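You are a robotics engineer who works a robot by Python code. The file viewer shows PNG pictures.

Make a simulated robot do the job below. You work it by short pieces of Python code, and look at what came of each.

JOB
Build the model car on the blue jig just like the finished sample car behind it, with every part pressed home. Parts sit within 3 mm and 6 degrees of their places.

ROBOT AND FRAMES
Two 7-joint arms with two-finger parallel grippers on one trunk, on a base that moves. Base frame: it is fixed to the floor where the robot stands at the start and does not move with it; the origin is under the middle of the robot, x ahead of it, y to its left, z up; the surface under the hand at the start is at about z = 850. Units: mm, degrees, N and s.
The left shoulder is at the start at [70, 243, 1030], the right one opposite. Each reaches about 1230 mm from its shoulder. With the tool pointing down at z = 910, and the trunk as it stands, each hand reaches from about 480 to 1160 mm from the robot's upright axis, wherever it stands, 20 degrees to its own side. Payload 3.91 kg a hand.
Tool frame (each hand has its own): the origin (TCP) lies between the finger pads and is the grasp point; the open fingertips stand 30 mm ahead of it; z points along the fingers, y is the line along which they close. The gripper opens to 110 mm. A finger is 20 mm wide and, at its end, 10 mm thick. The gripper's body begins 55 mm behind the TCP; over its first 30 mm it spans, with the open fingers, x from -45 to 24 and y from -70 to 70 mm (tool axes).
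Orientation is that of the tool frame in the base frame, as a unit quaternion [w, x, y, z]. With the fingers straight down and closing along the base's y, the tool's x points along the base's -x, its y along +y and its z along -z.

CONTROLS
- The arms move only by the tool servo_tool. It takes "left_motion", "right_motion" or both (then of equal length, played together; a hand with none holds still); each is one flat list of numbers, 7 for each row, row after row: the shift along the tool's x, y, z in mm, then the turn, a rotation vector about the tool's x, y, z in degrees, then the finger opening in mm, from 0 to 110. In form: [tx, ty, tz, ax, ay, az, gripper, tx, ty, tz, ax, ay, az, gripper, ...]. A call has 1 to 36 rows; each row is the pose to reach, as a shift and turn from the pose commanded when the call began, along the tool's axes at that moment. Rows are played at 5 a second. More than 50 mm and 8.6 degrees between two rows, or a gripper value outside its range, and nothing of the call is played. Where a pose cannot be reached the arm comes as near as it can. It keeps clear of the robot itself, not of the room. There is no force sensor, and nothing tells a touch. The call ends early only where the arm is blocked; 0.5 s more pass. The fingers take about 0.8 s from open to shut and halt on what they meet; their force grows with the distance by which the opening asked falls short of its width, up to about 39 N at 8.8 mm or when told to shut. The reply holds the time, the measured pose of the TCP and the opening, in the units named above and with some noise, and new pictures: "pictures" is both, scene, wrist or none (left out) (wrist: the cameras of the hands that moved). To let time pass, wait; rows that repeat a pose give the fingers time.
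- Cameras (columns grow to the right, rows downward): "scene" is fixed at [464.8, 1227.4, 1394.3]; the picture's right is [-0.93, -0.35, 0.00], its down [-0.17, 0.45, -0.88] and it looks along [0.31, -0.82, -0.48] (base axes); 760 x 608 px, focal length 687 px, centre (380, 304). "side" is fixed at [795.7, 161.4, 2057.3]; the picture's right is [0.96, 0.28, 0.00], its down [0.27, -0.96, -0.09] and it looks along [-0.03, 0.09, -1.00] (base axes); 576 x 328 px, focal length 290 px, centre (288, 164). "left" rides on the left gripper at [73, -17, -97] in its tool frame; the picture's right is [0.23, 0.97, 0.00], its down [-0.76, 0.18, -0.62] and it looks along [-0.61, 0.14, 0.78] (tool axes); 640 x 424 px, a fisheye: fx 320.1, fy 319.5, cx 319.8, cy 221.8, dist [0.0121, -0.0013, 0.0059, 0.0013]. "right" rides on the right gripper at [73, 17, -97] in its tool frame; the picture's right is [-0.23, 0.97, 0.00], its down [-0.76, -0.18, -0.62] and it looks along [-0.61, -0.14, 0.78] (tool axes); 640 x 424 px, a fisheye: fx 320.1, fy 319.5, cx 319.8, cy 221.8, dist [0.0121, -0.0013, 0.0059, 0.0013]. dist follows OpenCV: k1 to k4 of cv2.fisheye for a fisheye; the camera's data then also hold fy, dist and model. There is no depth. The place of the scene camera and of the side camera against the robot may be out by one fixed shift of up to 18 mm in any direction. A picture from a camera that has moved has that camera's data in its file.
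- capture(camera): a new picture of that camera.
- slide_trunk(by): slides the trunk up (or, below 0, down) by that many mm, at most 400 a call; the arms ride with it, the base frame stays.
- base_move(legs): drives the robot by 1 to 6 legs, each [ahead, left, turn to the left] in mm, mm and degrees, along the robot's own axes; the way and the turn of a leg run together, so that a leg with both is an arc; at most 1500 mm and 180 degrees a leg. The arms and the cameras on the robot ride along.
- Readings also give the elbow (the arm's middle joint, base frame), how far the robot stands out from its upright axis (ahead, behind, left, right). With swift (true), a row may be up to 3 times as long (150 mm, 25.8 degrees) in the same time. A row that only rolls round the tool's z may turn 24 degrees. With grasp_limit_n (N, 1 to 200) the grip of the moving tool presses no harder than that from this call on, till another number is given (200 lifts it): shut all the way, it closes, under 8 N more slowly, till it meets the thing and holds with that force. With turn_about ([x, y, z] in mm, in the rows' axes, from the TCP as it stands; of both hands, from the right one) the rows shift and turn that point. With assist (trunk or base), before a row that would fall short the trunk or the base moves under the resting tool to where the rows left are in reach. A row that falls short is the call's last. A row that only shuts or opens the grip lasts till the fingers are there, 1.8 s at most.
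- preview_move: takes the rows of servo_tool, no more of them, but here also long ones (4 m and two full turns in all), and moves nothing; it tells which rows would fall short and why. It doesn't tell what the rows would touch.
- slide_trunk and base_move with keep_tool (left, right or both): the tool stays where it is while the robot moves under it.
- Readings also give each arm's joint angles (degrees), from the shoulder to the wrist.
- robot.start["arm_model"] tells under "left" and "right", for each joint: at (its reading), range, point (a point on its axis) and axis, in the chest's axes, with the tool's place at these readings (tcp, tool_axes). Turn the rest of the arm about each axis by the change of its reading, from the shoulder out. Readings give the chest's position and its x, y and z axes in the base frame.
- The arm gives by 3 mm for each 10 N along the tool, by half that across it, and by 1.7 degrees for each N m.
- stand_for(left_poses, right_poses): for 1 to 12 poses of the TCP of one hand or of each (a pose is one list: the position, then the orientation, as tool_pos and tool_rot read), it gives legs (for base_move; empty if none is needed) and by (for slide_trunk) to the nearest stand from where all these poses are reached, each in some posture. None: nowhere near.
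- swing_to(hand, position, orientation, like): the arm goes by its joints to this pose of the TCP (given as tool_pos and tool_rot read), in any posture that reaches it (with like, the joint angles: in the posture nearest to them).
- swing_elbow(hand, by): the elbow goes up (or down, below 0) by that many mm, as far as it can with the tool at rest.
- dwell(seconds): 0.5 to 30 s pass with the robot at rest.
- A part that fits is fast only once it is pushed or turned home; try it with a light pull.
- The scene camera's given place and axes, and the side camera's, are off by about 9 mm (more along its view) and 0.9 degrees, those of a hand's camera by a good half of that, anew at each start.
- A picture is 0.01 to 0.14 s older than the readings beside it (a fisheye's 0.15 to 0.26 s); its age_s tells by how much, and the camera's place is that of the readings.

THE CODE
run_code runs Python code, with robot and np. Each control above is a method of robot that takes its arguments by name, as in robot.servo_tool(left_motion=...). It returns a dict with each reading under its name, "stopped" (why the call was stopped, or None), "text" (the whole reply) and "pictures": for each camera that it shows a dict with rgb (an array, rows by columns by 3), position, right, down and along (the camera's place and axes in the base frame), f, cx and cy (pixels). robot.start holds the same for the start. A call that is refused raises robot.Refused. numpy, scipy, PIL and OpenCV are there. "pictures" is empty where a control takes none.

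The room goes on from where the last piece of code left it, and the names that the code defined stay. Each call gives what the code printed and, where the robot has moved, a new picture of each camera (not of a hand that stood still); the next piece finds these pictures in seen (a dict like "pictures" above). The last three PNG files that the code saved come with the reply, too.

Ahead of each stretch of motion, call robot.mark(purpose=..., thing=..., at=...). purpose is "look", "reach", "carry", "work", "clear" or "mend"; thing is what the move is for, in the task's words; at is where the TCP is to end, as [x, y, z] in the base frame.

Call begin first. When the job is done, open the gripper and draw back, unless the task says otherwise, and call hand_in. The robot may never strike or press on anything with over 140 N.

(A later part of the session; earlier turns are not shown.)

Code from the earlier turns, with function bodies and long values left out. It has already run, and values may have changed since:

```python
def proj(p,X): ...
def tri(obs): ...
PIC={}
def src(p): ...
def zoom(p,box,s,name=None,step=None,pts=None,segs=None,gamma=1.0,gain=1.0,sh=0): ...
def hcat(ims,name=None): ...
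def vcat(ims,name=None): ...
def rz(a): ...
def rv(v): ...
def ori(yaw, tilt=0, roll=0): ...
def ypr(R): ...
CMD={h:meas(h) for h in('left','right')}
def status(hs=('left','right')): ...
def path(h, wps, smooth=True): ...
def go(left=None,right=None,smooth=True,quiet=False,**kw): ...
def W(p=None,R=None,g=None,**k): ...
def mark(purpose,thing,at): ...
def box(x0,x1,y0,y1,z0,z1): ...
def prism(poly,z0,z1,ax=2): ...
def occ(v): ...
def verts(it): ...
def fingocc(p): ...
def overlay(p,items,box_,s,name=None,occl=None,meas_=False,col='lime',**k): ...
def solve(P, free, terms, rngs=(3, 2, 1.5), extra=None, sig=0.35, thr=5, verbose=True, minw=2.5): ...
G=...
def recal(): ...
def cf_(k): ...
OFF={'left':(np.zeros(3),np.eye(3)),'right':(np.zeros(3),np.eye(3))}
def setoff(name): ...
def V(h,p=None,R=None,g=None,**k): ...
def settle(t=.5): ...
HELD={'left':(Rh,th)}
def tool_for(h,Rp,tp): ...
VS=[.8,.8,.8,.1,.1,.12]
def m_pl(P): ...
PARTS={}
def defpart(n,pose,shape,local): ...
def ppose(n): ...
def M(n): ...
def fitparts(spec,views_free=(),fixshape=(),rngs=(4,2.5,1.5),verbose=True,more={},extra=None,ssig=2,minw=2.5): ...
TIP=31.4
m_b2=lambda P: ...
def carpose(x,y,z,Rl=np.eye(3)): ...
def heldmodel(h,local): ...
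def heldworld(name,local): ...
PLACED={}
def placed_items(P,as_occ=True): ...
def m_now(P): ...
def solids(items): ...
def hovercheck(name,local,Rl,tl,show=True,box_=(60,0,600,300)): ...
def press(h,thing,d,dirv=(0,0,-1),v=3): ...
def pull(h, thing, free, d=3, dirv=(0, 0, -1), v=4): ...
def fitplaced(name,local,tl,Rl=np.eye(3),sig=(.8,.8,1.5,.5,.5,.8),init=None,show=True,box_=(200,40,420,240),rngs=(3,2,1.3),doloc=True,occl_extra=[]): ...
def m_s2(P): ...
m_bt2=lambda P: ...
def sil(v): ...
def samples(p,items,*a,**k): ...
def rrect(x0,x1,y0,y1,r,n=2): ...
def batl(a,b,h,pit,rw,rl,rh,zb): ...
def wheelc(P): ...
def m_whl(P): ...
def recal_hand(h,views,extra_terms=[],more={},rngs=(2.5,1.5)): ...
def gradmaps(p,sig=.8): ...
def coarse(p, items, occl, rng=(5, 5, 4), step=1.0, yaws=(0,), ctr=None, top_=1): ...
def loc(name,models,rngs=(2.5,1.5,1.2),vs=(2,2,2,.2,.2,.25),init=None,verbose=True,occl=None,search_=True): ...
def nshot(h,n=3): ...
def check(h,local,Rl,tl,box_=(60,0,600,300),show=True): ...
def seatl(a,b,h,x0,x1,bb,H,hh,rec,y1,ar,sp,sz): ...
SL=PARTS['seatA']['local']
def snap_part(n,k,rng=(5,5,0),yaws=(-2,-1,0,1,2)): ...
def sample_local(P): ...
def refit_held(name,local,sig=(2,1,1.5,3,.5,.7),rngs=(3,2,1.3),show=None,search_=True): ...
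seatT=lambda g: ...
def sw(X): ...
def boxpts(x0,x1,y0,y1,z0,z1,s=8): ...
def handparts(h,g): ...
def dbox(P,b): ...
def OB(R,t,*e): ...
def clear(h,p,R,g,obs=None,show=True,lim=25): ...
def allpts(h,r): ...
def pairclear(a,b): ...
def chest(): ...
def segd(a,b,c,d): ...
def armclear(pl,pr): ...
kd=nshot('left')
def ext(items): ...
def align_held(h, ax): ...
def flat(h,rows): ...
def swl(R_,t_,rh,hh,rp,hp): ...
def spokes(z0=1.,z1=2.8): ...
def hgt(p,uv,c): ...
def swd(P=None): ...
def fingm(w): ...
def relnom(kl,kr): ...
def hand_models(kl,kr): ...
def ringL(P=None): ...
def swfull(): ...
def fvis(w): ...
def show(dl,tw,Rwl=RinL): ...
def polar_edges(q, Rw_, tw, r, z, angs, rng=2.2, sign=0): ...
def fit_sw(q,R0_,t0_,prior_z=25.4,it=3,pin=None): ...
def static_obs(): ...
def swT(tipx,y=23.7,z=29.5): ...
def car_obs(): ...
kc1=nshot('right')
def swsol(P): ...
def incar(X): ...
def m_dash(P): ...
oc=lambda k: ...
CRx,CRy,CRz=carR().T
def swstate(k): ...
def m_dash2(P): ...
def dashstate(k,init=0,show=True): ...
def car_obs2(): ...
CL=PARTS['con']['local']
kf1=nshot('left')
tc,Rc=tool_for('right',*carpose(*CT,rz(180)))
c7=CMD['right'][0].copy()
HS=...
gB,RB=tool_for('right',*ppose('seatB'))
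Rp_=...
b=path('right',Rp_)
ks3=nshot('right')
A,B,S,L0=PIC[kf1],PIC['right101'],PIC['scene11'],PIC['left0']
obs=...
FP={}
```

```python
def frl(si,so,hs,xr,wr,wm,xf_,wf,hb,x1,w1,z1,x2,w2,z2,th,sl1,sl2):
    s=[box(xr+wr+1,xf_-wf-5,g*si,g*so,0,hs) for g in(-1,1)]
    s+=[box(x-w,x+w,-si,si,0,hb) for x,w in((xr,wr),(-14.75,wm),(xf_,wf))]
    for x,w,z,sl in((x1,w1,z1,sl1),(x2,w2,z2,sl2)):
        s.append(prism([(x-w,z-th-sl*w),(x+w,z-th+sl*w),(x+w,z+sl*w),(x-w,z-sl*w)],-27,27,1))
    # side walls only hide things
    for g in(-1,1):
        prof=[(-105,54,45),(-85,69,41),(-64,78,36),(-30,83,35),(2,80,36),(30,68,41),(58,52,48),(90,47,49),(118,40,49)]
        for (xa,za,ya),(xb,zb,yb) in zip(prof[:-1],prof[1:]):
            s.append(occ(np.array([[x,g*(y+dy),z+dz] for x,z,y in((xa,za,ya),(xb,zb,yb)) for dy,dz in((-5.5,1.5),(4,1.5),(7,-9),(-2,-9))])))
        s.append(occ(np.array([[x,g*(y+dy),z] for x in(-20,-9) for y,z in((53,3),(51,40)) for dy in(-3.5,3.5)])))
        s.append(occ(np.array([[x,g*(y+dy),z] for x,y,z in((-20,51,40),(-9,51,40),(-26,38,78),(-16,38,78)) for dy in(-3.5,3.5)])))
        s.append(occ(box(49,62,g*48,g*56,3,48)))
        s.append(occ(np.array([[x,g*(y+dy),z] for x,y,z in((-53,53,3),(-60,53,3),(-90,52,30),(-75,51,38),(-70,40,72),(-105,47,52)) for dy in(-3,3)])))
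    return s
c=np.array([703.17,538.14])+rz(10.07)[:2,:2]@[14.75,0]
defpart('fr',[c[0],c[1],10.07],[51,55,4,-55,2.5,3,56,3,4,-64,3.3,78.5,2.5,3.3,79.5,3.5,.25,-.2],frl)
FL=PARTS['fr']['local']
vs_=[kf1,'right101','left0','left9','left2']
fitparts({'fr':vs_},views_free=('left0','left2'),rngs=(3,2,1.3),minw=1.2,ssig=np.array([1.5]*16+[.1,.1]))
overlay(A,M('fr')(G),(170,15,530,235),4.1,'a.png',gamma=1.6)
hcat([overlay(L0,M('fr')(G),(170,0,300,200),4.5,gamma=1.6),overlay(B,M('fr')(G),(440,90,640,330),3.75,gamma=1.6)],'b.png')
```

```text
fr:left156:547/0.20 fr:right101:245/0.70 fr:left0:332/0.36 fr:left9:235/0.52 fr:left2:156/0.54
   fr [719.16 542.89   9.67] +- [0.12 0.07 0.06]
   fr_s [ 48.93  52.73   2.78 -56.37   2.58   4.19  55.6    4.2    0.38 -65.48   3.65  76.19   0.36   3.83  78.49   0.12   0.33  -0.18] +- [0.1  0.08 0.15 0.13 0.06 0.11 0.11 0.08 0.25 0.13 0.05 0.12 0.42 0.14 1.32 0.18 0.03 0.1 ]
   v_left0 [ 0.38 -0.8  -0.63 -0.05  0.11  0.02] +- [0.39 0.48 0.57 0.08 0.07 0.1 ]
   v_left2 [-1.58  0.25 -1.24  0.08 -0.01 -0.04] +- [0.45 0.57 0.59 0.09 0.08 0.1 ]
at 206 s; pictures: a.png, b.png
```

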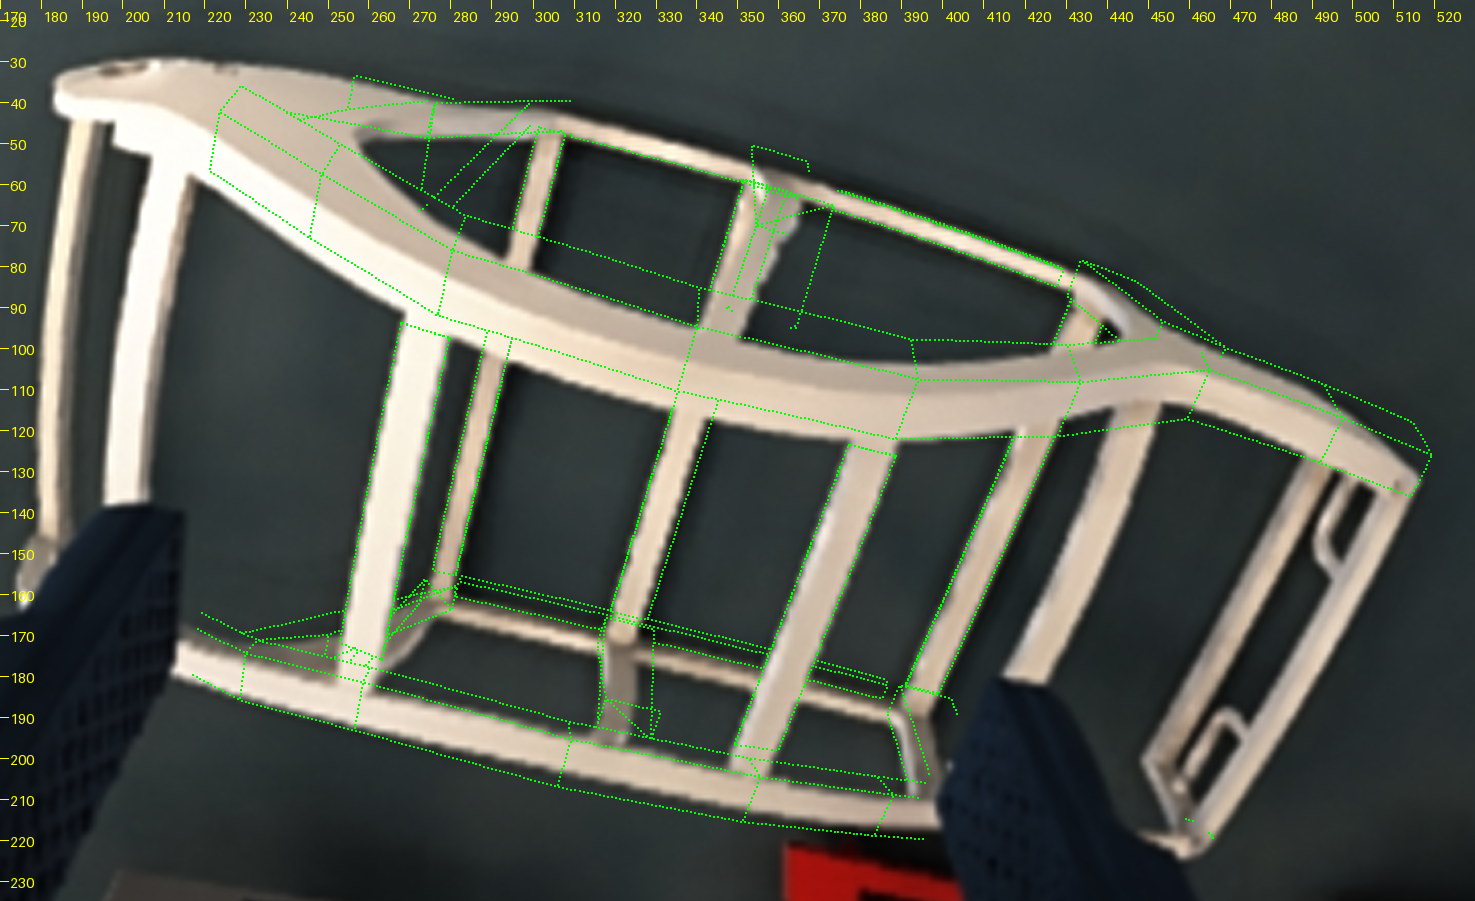

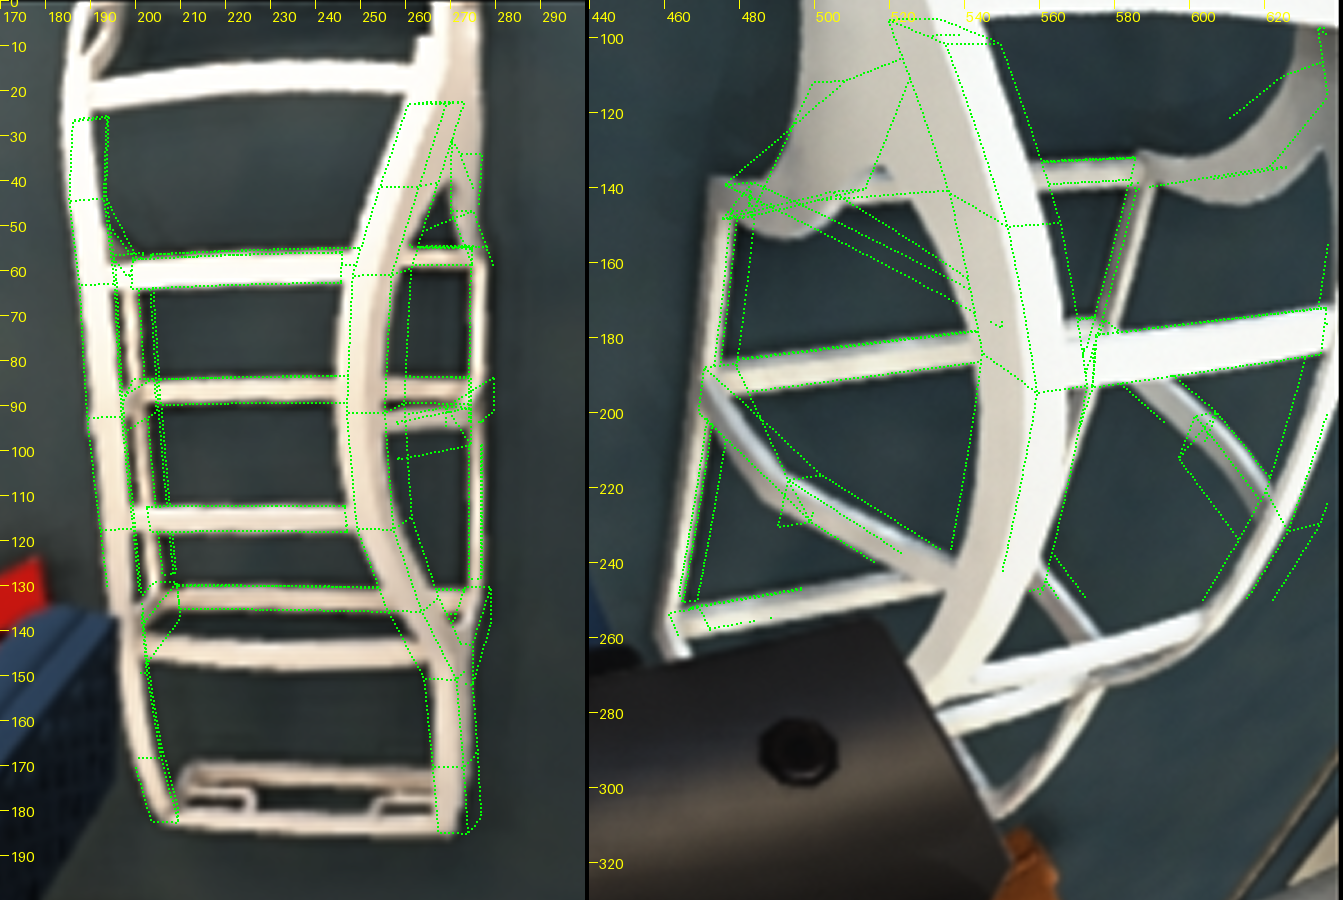

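```python
print(PIC[kf1].keys()); a=src(A); print(a.dtype,a[140,330],a[140,300],a[150,282],a[100,250],a[165,290])
```

```text
dict_keys(['position', 'right', 'down', 'along', 'f', 'cx', 'cy', 'fy', 'dist', 'model', 'age_s', 'rgb', 'rgbf', 'cam', 'rs', 'tp', 'tR', 'cmd', 'w', 'raw', 'rawR', 'Rc'])
float32 [243.33 230.   214.33] [86.67 97.   97.  ] [96.67 91.67 85.  ] [ 94.33 104.67 105.33] [200.67 186.67 171.67]
at 206 s; pictures: none, as the robot has not moved
```

```python
WH={}
def white(k,lo=None,hi=None):
    if k not in WH or lo is not None:
        a=src(PIC[k]); l=a.min(2)*.5+a.mean(2)*.5
        lo=lo or 112; hi=hi or 185
        WH[k]=np.repeat((np.clip((l-lo)/(hi-lo),0,1)*200)[...,None],3,2).astype(np.float32)
    return WH[k]
CFW={}
def cfw(k):
    if k not in CFW: c=cf_(k); CFW[k]=lambda P:dict(c(P),rgbf=white(k))
    return CFW[k]
for k in vs_:
    a=src(PIC[k]); uv=proj(PIC[k],np.array([np.r_[c,849]+rz(10)@[20,0,0]]))[0].astype(int); print(k,a[min(uv[1],423),min(uv[0],639)].round())
G['fr']=np.array([c[0],c[1],10.07]); G['fr_s']=np.array([51,55,3.5,-55.5,2.3,3,56,3,3,-64.5,3.3,77.5,2,3.3,79,3,.25,-.2])
G['v_left0']=G['v_left0']*0; G['v_left2']=G['v_left2']*0
mfr=M('fr')
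solve(G,{'fr':[3,3,2],'fr_s':np.array([1.5]*16+[.1,.1]),'v_left0':(VS,0),'v_left2':(VS,0)},[(k,cfw(k),mfr,True) for k in vs_],(2.5,1.8,1.3),minw=1.2,thr=15); recal()
overlay(A,[i for i in mfr(G) if not isinstance(i,tuple)],(170,15,530,235),4.1,'a.png',gamma=1.6,occl=fingocc(A)+[verts(i) for i in mfr(G) if isinstance(i,tuple)])
hcat([overlay(p_,[i for i in mfr(G) if not isinstance(i,tuple)],b_,s__,gamma=1.6,occl=fingocc(p_)+[verts(i) for i in mfr(G) if isinstance(i,tuple)]) for p_,b_,s__ in((L0,(170,0,300,200),4.5),(B,(440,90,640,330),3.75))],'b.png')
```

```text
left156 [156. 154. 149.]
right101 [ 91. 105. 109.]
left0 [ 94. 102. 102.]
left9 [180. 169. 158.]
left2 [ 76.  98. 120.]
left156:553/0.20 right101:160/0.39 left0:265/0.45 left9:100/0.46 left2:109/0.19
   fr [718.54 541.1    9.67] +- [0.08 0.09 0.06]
   fr_s [ 50.54  54.29   1.08 -55.46   2.4    3.36  55.84   3.58   2.7  -64.6    3.79  76.24   1.31   3.88  78.13   0.08   0.33  -0.17] +- [0.11 0.1  0.26 0.09 0.05 0.07 0.11 0.1  0.24 0.09 0.05 0.12 0.41 0.14 1.34 0.18 0.03 0.1 ]
   v_left0 [ 0.62 -0.62 -0.86 -0.02  0.07 -0.07] +- [0.42 0.49 0.61 0.08 0.07 0.1 ]
   v_left2 [-1.71 -0.06 -0.54  0.01  0.05 -0.09] +- [0.43 0.54 0.58 0.08 0.08 0.1 ]
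at 206 s; pictures: a.png, b.png
```

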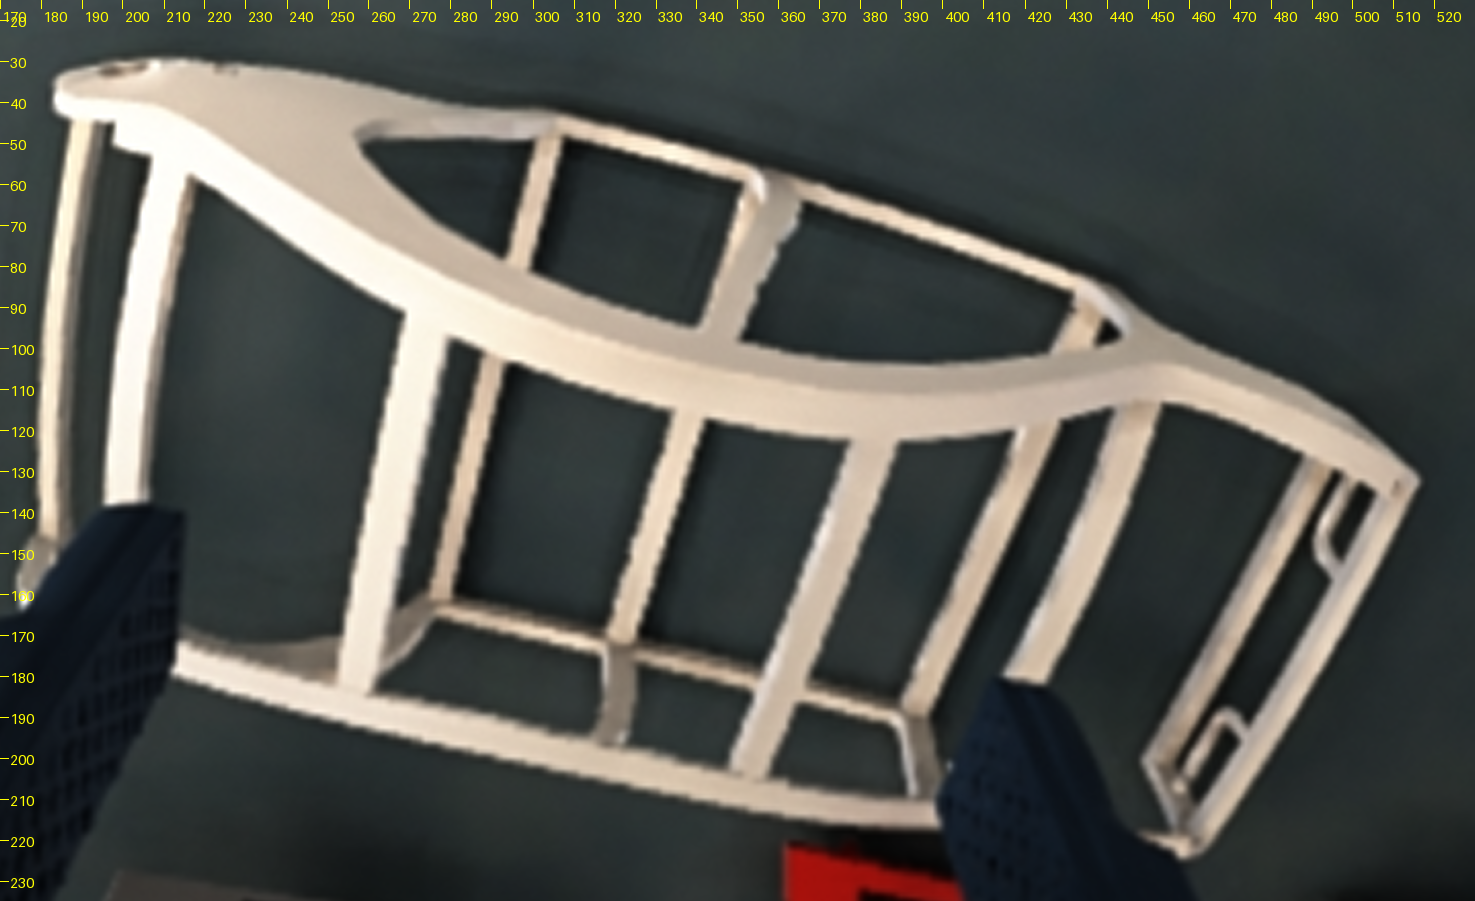

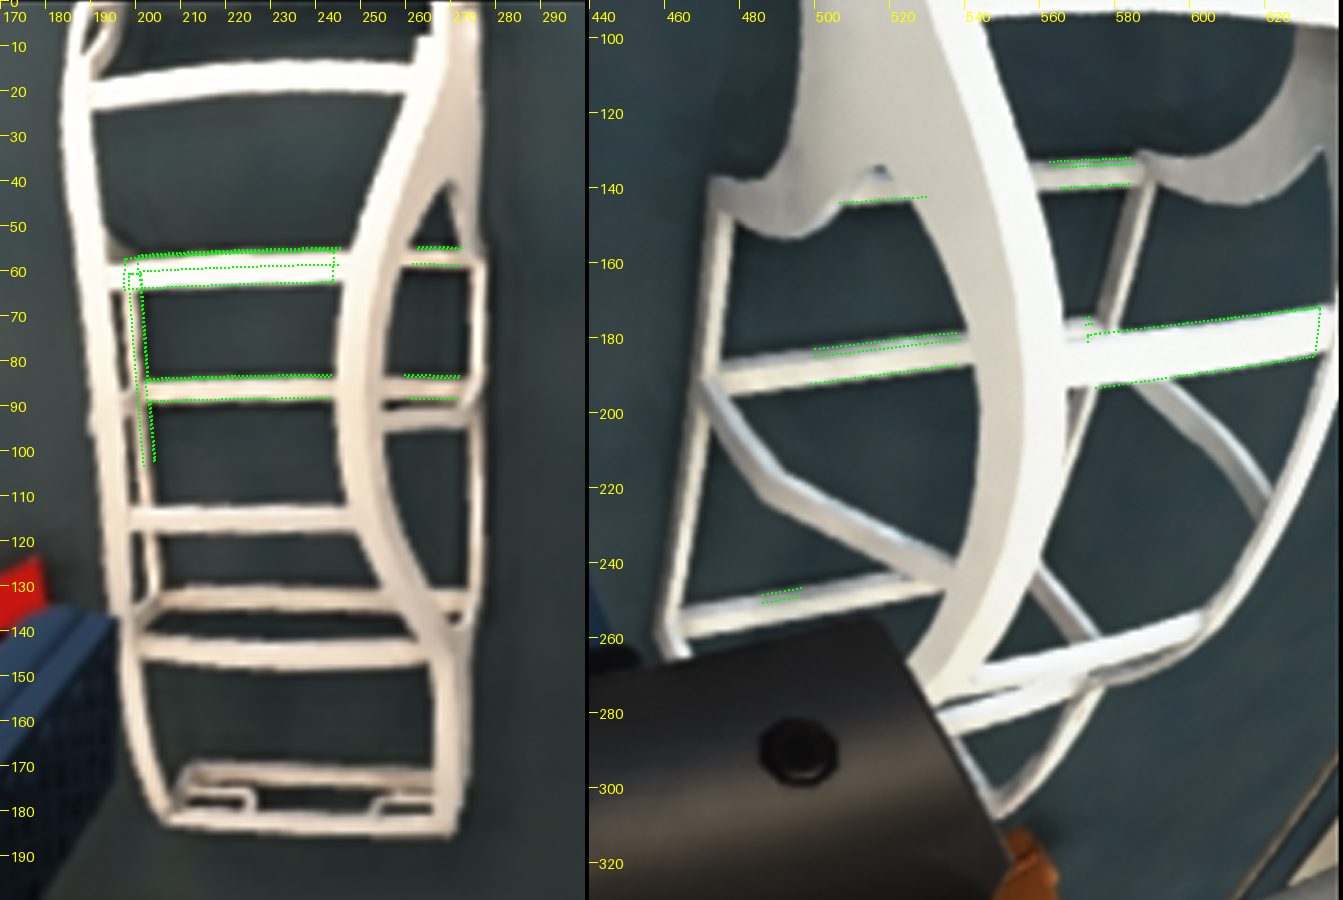

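```python
_frl=frl
def frl2(*a): return [i for i in _frl(*a) if not isinstance(i,tuple)]
defpart('fr',[718.4,540.9,9.8],[51,55,3.5,-55.5,2.3,3,56,3,3,-64.5,3.3,77,1.5,3.3,78.5,2.5,.3,-.2],frl2)
FL=PARTS['fr']['local']; mfr=M('fr')
solve(G,{'fr':[3,3,2],'fr_s':np.array([1.5,1.5,.7]+[1.5]*5+[.7]+[1.5]*6+[.7,.1,.1]),'v_left0':(VS,0),'v_left2':(VS,0)},[(k,cfw(k),mfr,True) for k in vs_],(2.5,1.8,1.3),minw=2.5,thr=15); recal()
overlay(A,mfr(G),(170,15,530,235),4.1,'a.png',gamma=1.6)
hcat([overlay(p_,mfr(G),b_,s__,gamma=1.6) for p_,b_,s__ in((L0,(170,0,300,200),4.5),(B,(440,90,640,330),3.75))],'b.png')
```

```text
left156:427/0.17 right101:303/0.27 left0:293/0.34 left9:144/0.39 left2:126/0.21
   fr [718.48 540.5    9.68] +- [0.09 0.07 0.05]
   fr_s [ 51.49  55.7    4.04 -55.29   2.35   3.33  55.7    3.56   3.45 -64.42   3.78  76.28   1.52   3.88  78.05   0.22   0.33  -0.17] +- [0.07 0.08 0.1  0.1  0.06 0.09 0.18 0.17 0.18 0.1  0.05 0.12 0.41 0.14 1.33 0.18 0.03 0.1 ]
   v_left0 [ 0.42 -0.52 -0.42 -0.05  0.07 -0.01] +- [0.41 0.48 0.57 0.08 0.07 0.09]
   v_left2 [-1.46 -0.64 -0.68  0.03  0.01 -0.12] +- [0.42 0.5  0.56 0.08 0.08 0.1 ]
at 206 s; pictures: a.png, b.png
```

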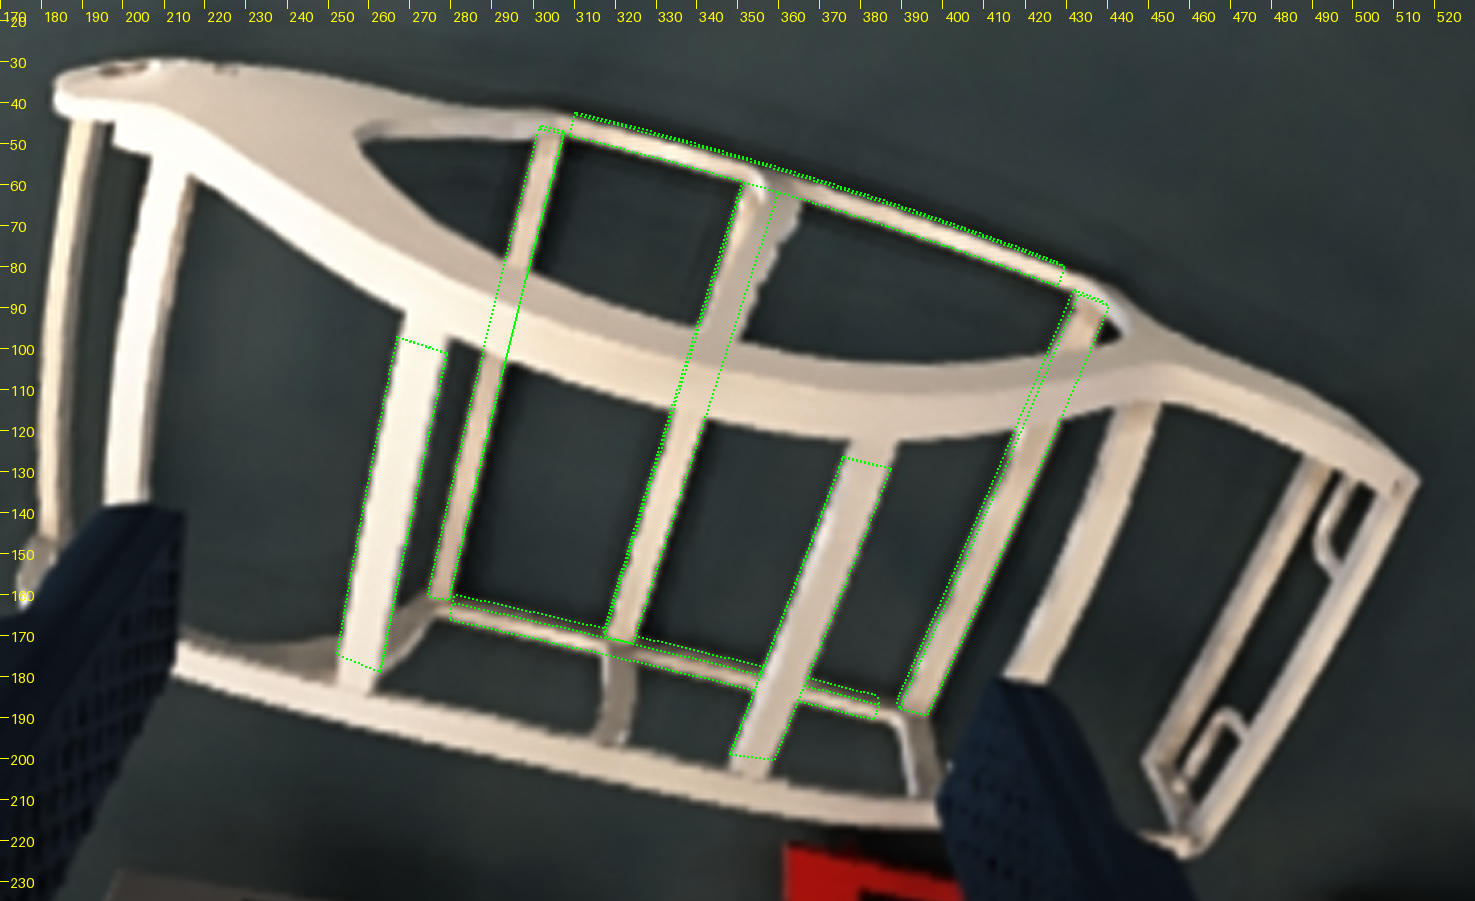

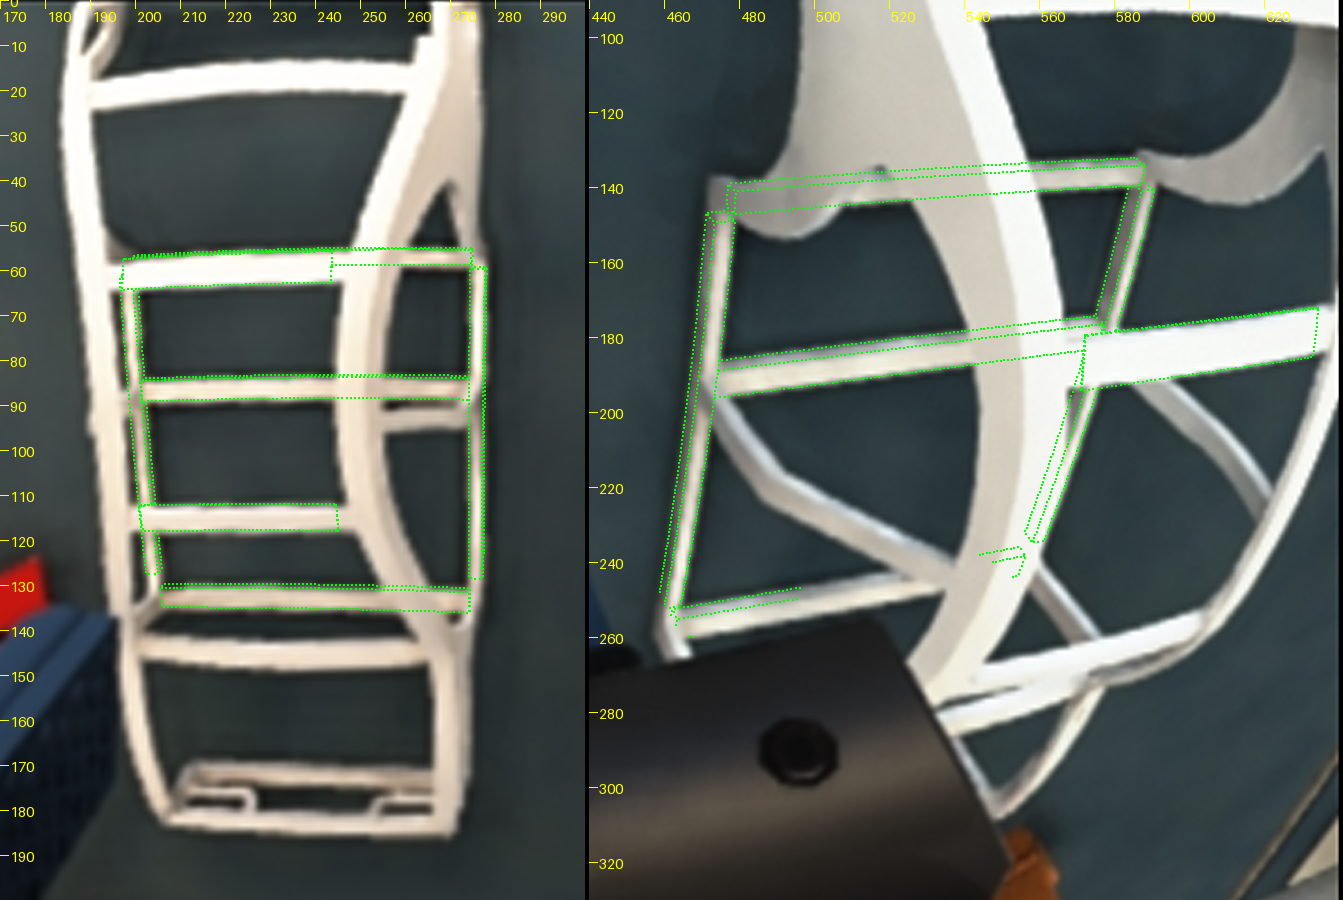

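```python
setoff(kf1); OFFr=OFF['right']
Rf,tf=ppose('fr'); tf=np.ravel(tf).astype(float)
gf=tf+Rf@[-31.4,0,67+TIP]; Rg_f=ori(G['fr'][2]-90); print(gf)
HELD['right']=HS; gB,RB=tool_for('right',*ppose('seatB'))
mark('reach','front seat (far); body frame',gB)
go(left=[V('left',gf+[0,0,25],Rg_f,88,v=15),V('left',gf,Rg_f,86,v=10)],right=[V('right',gB-RB[:,2]*36,RB,v=10),V('right',gB,RB,v=10)],quiet=True)
settle(); kf2=nshot('left'); ks4=nshot('right')
go(right=[W(g=0)],left=[W(g=76,n=2),W(g=60,n=2)],quiet=True,smooth=False); go(left=[W(g=0)],quiet=True); settle(); status()
kf3=nshot('left'); ks5=nshot('right')
im=refit_held(ks5,SL,show=(270,110,400,250),sig=(1.5,.6,1.2,1.5,.5,.5)); im.save('b.png'); print(HELD['right'])
hcat([zoom(PIC[k],(100,0,600,300),1.55,gamma=1.5) for k in(kf2,kf3)],'a.png')
```

```text
vis left156 [ 681.3   546.12 1007.15] [-78.56  -0.03   0.11] cmd-vis [ 2.7   0.88 -2.15] [-0.05  0.11 -0.04] read-vis [ 1.8  -0.42  0.05] [-0.03 -0.05 -0.15]
[687.52 535.21 947.79]
left [690.  537.1 948.4] [-80.18   0.32  -0.03] w 72.7 | err [-0.22  1.01  2.76] [-0.27 -0.13  0.17] | q [ 113.   87. -100.  121.   97. -100.  -46.]
right [980.2  -0.4 899.5] [-89.84   0.09   7.21] w 6.5 | err [-1.52 -2.29  1.67] [ 0.13 -0.08 -0.02] | q [ 99.  25. -96.  90. -88.  84. -26.]
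right168:133/0.28
   h [ 1.06 -0.21 -1.73  0.1   0.94 -0.14] +- [0.22 0.13 0.51 0.39 0.27 0.25]
held [ 1.06  9.09 51.27]
(array([[ 0.  ,  1.  , -0.02],
       [ 0.99, -0.  ,  0.13],
       [ 0.13, -0.02, -0.99]]), array([ 1.06,  9.09, 51.27]))
at 211 s; pictures: scene, right, left, side, b.png, a.png
```

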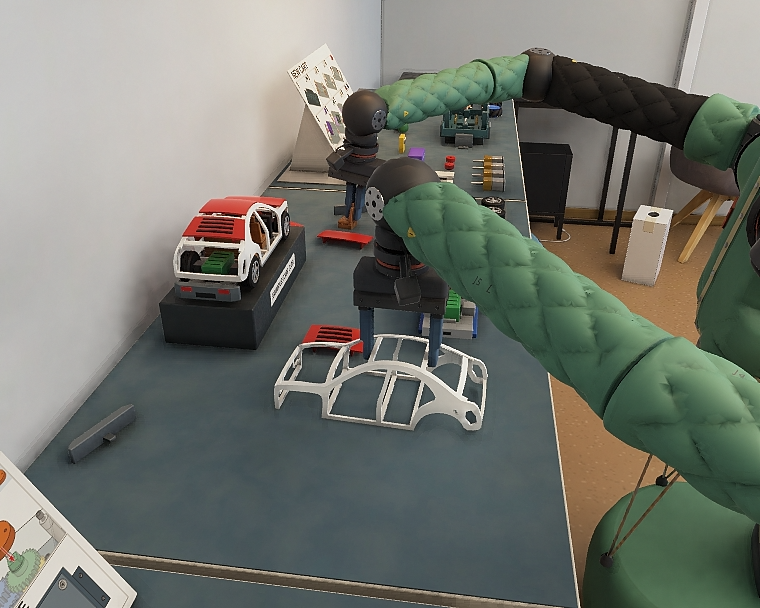

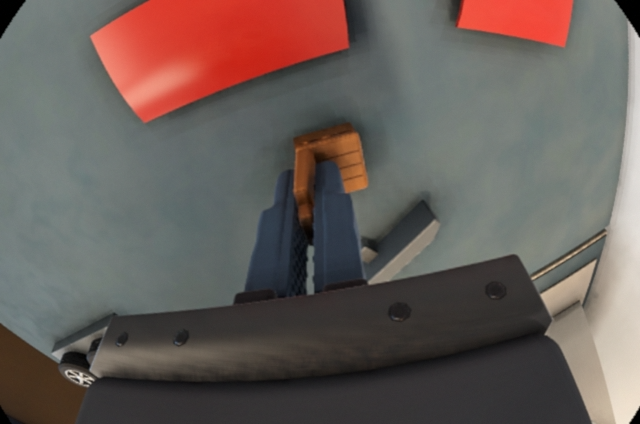

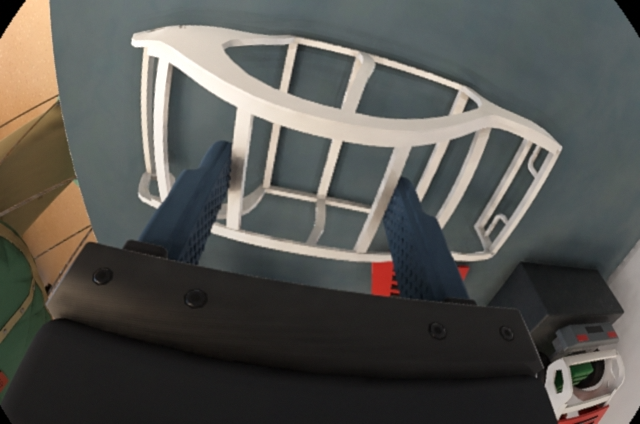

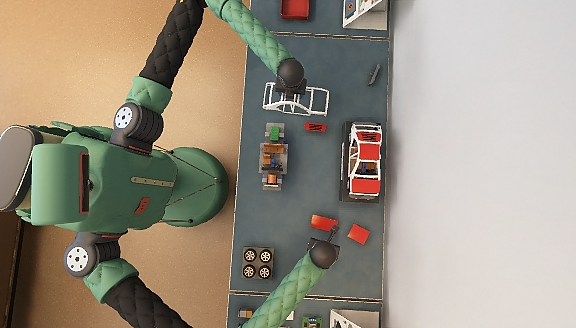

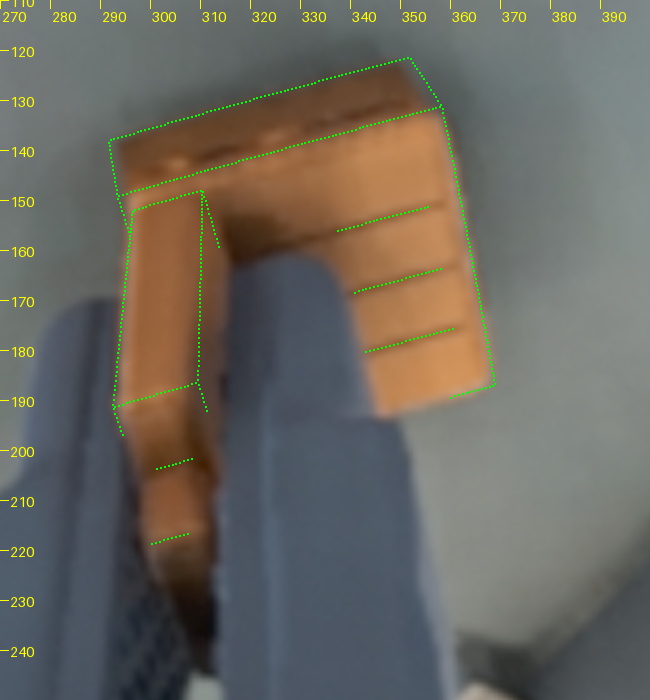

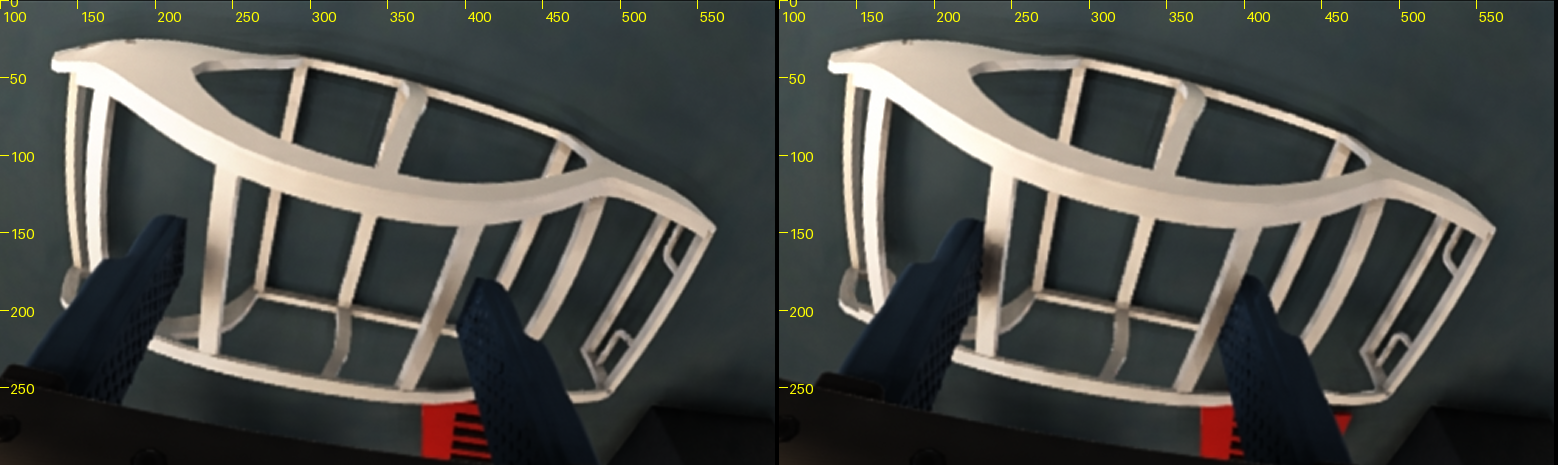

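```python
im=refit_held(ks5,SL,sig=(1.5,.6,.01,.5,.3,.5),search_=False)
Rh,th=HELD['right']; d=np.array([-73,-8,148.]); d=d/d[2]
HELD['right']=(HS[0].copy(),th+d*0.7); im=refit_held(ks5,SL,sig=(1.5,.6,.01,.5,.3,.5),search_=False); print(HELD['right'])
ST=(10.9,24.1,0.6); tB,RtB=tool_for('right',*carpose(*ST)); print(tB,ypr(RtB))
OFF['right']=(np.array([1.3,.5,-1.8]),np.eye(3))
off=-CRx*4+CRy*4
Rp_=[W(CMD['right'][0]+[0,0,45],v=20),W([900,110,1015],ori(-125,0,7),w=8.2),V('right',tB+off+[20,0,70],RtB,v=40),V('right',tB+off+[0,0,48],RtB,v=20),V('right',tB+off+[0,0,21],RtB,v=12)]
a=[(CMD['left'][0],CMD['left'][1],73)]; b=path('right',Rp_); print(pairclear(a,b)); print([ (clear('right',x[0],x[1],6.5,obs={**car_obs2(),**static_obs()},show=False,lim=60)+[(99,)])[0][0] for x in b])
mark('carry','front seat (far) to its pegs',tB+[0,0,21])
go(right=Rp_); ks6=check('right',SL,np.eye(3),ST,box_=(170,40,490,280))
```

```text
right168:133/0.25
   h [ 0.05  0.   -0.   -0.04  0.22 -0.04] +- [0.08 0.11 0.01 0.26 0.18 0.25]
held [ 1.11  9.09 51.27]
right168:126/0.36
   h [-0.15  0.11 -0.   -0.18  0.17  0.07] +- [0.08 0.11 0.01 0.24 0.2  0.26]
held [ 0.62  9.17 51.97]
(array([[-0.  ,  1.  , -0.  ],
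       [ 0.99,  0.  ,  0.12],
       [ 0.12, -0.  , -0.99]]), array([ 0.62,  9.17, 51.97]))
[716.82 282.67 951.28] [-166.15    0.14    7.05]
[433, 433, 427, 404, 382, 353, 323, 289, 255, 222, 190, 160, 128, 107, 104, 103, 102, 101]
[25.5, 44.7, 99, 99, 99, 99, 99, 99, 99, 99, 99, 50.7, 50.0, 37.2, 27.4, 24.5, 21.1, 17.9]
right [719.6 286.9 972.7] [-166.08    0.04    6.92] w 6.5 | err [-1.45 -1.11  2.22] [ 0.14 -0.08  0.07] | q [110.  -1. -95.  95. -72.  90.  80.]
right169:440/0.31
   v_right169 [ 3.25 -0.54 -1.01  0.22  0.07  0.18] +- [0.13 0.16 0.08 0.07 0.08 0.04]
vis right169 [720.33 286.92 972.8 ] [-165.81    0.14    6.91] cmd-vis [ 0.72  1.09 -2.32] [-0.13 -0.02 -0.34] read-vis [-1.93 -0.22 -0.4 ] [-0.11 -0.   -0.28]
part off target (car axes) [-3.4   4.53 21.48] rot [0.01 0.13 0.34]
at 216 s; pictures: scene, right, side, a.png
```

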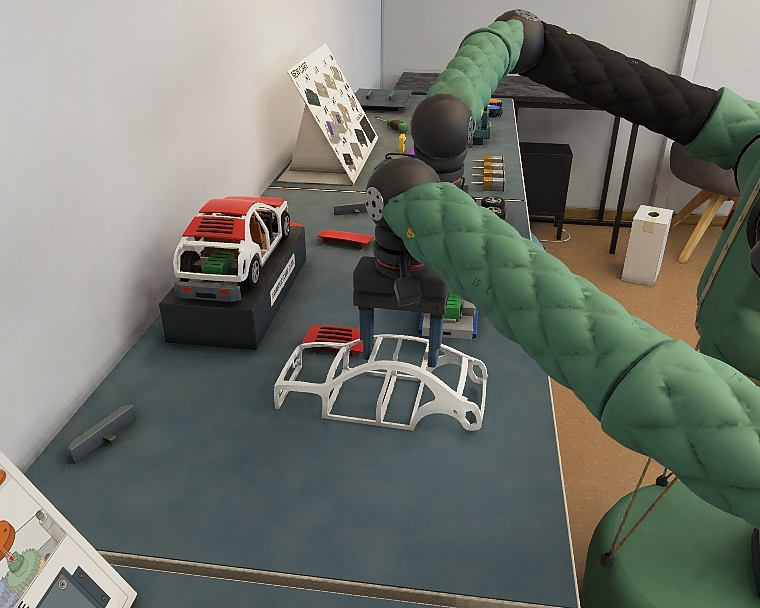

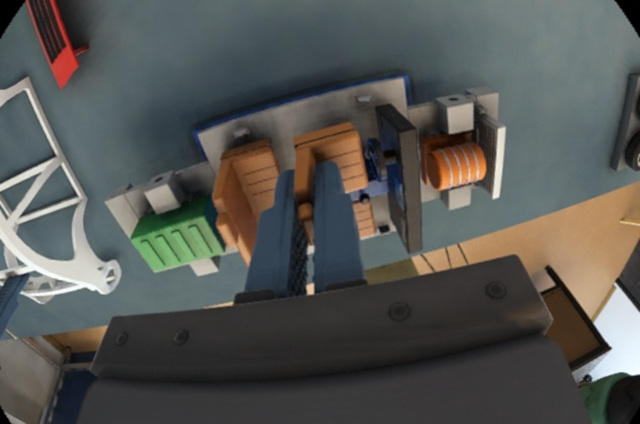

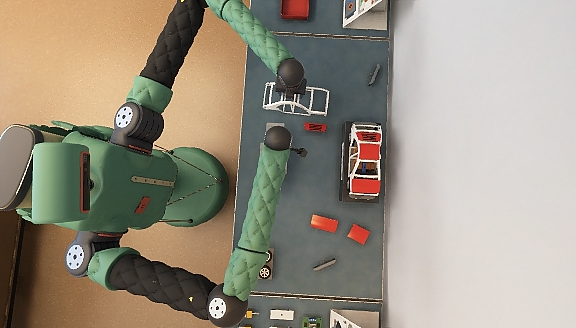

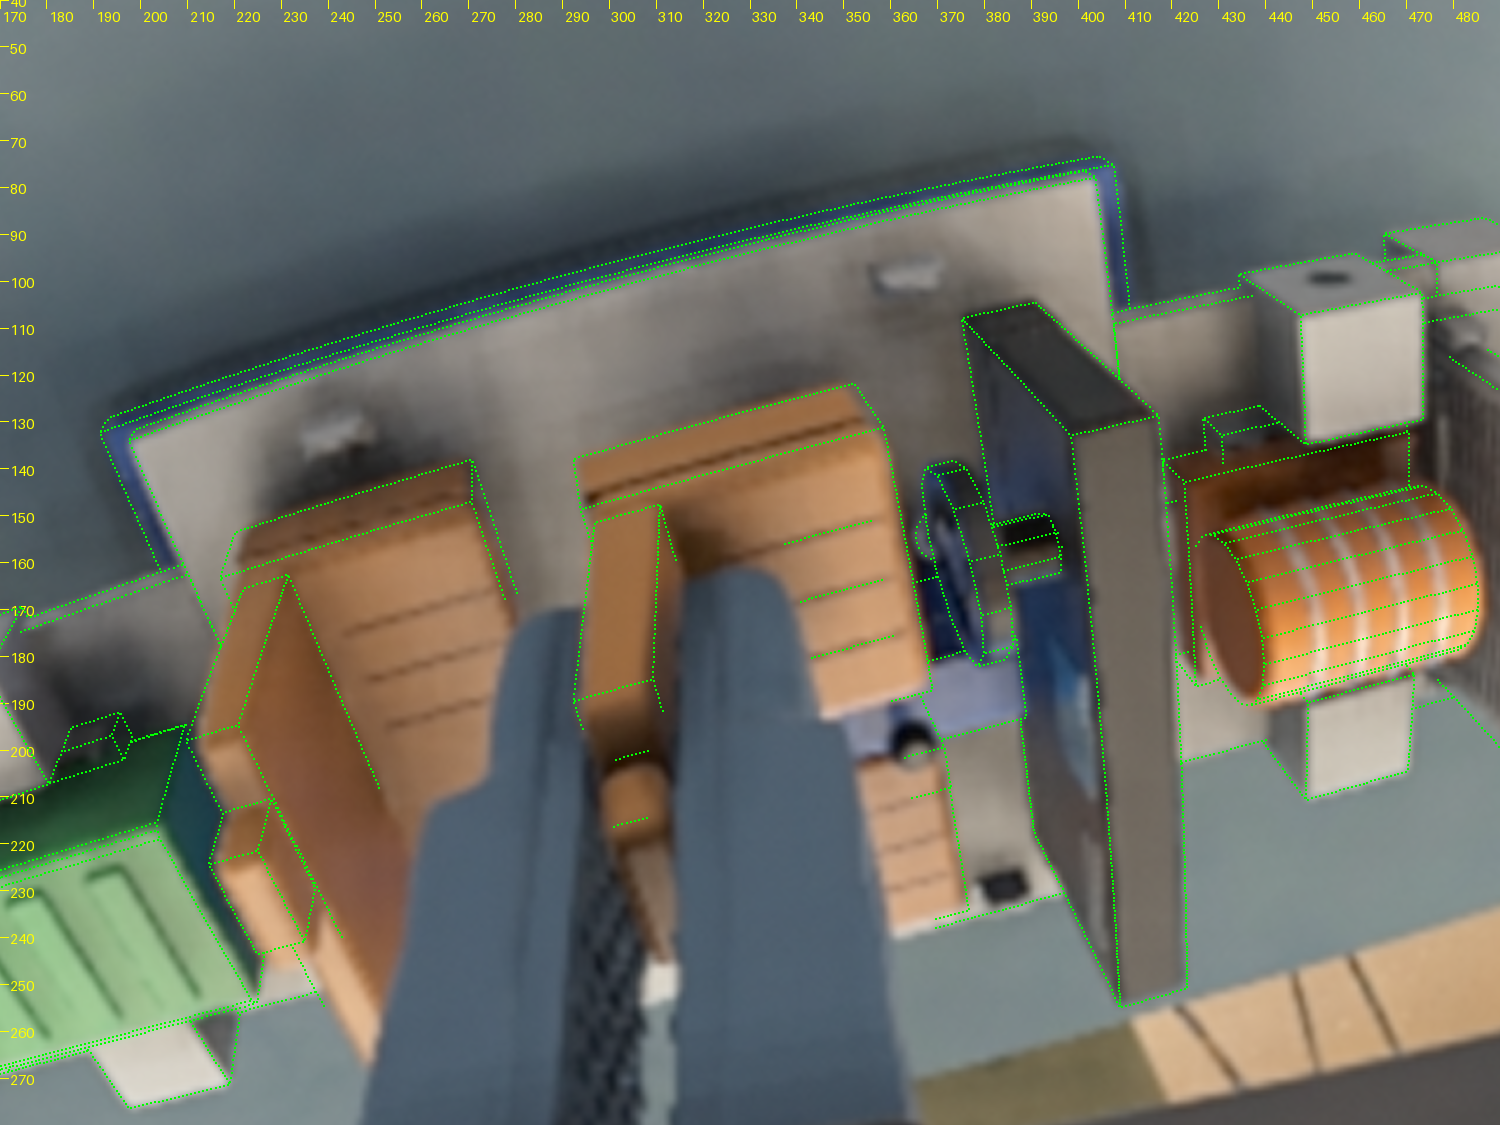

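```python
import inspect
status()
print(OFF, tB, ypr(RtB), ST)
```

```text
left [690.1 537.2 948.4] [-80.18   0.32  -0.03] w 72.7 | err [-0.12  1.11  2.76] [-0.27 -0.13  0.17] | q [ 113.   87. -100.  121.   98. -100.  -46.]
right [718.4 286.7 972.4] [-166.09    0.16    7.02] w 6.5 | err [-2.65 -1.31  1.92] [0.02 0.02 0.06] | q [110.  -1. -95.  95. -72.  90.  80.]
{'left': (array([ 2.7 ,  0.88, -2.15]), array([[ 1.,  0.,  0.],
       [-0.,  1.,  0.],
       [-0., -0.,  1.]])), 'right': (array([ 0.72,  1.09, -2.32]), array([[ 1.  ,  0.01, -0.  ],
       [-0.01,  1.  ,  0.  ],
       [ 0.  , -0.  ,  1.  ]]))} [716.82 282.67 951.28] [-166.15    0.14    7.05] (10.9, 24.1, 0.6)
at 216 s; pictures: none, as the robot has not moved
```

```python
hovercheck(ks6,SL,np.eye(3),ST)
```

```text
right169:440/0.31
   v_right169 [ 3.25 -0.53 -1.01  0.21  0.07  0.19] +- [0.13 0.16 0.08 0.07 0.08 0.04]
vis right169 [720.33 286.94 972.8 ] [-165.81    0.14    6.92] cmd-vis [ 0.72  1.07 -2.32] [-0.12 -0.03 -0.34] read-vis [-1.93 -0.24 -0.4 ] [-0.11 -0.   -0.28]
part off target (car axes) [-3.41  4.53 21.48] rot [0.   0.13 0.34]
at 216 s; pictures: a.png
```

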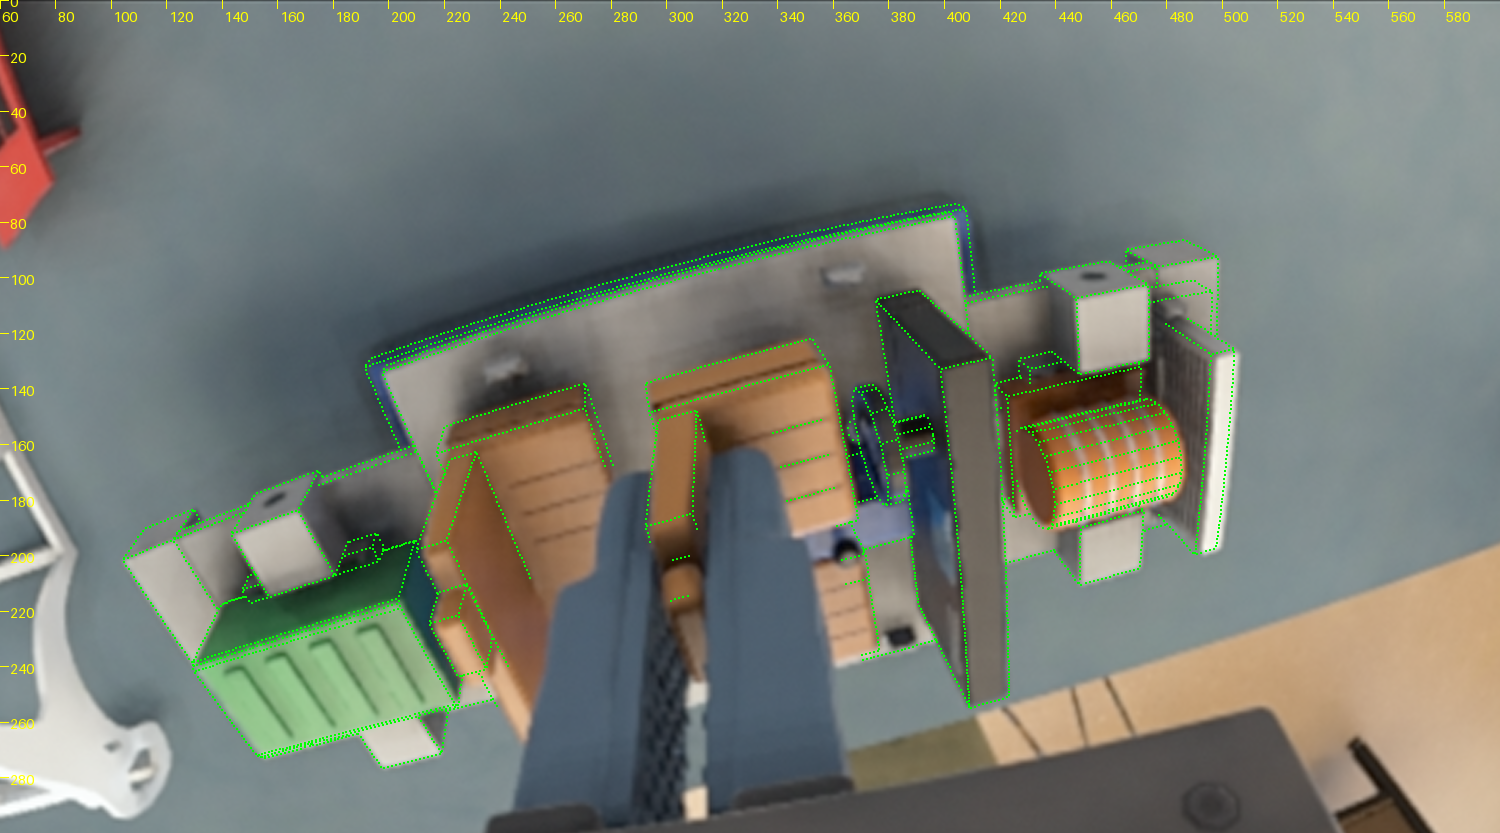

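```python
tB,RtB=tool_for('right',*carpose(*ST))
mark('carry','far front seat',tB)
go(right=[V('right',tB+[0,0,17],RtB,v=5),V('right',tB+[0,0,12],RtB,v=4)])
k=check('right',SL,np.eye(3),ST,box_=(180,60,460,280))
```

```text
right [717.  284.1 962.2] [-166.55    0.25    7.02] w 6.5 | err [-0.55  0.35  1.23] [ 0.13  0.13 -0.05] | q [110.  -1. -95.  96. -72.  90.  81.]
right170:470/0.33
   v_right170 [ 3.47  0.27 -0.29  0.14  0.03  0.15] +- [0.11 0.14 0.08 0.06 0.07 0.04]
vis right170 [717.11 283.11 962.58] [-166.32    0.24    6.93] cmd-vis [ 0.44  0.64 -1.61] [-0.22 -0.15 -0.17] read-vis [-0.01  0.89 -0.18] [-0.09 -0.01 -0.23]
part off target (car axes) [-0.45  0.26 11.27] rot [-0.1   0.12 -0.17]
at 217 s; pictures: scene, right, side, a.png
```

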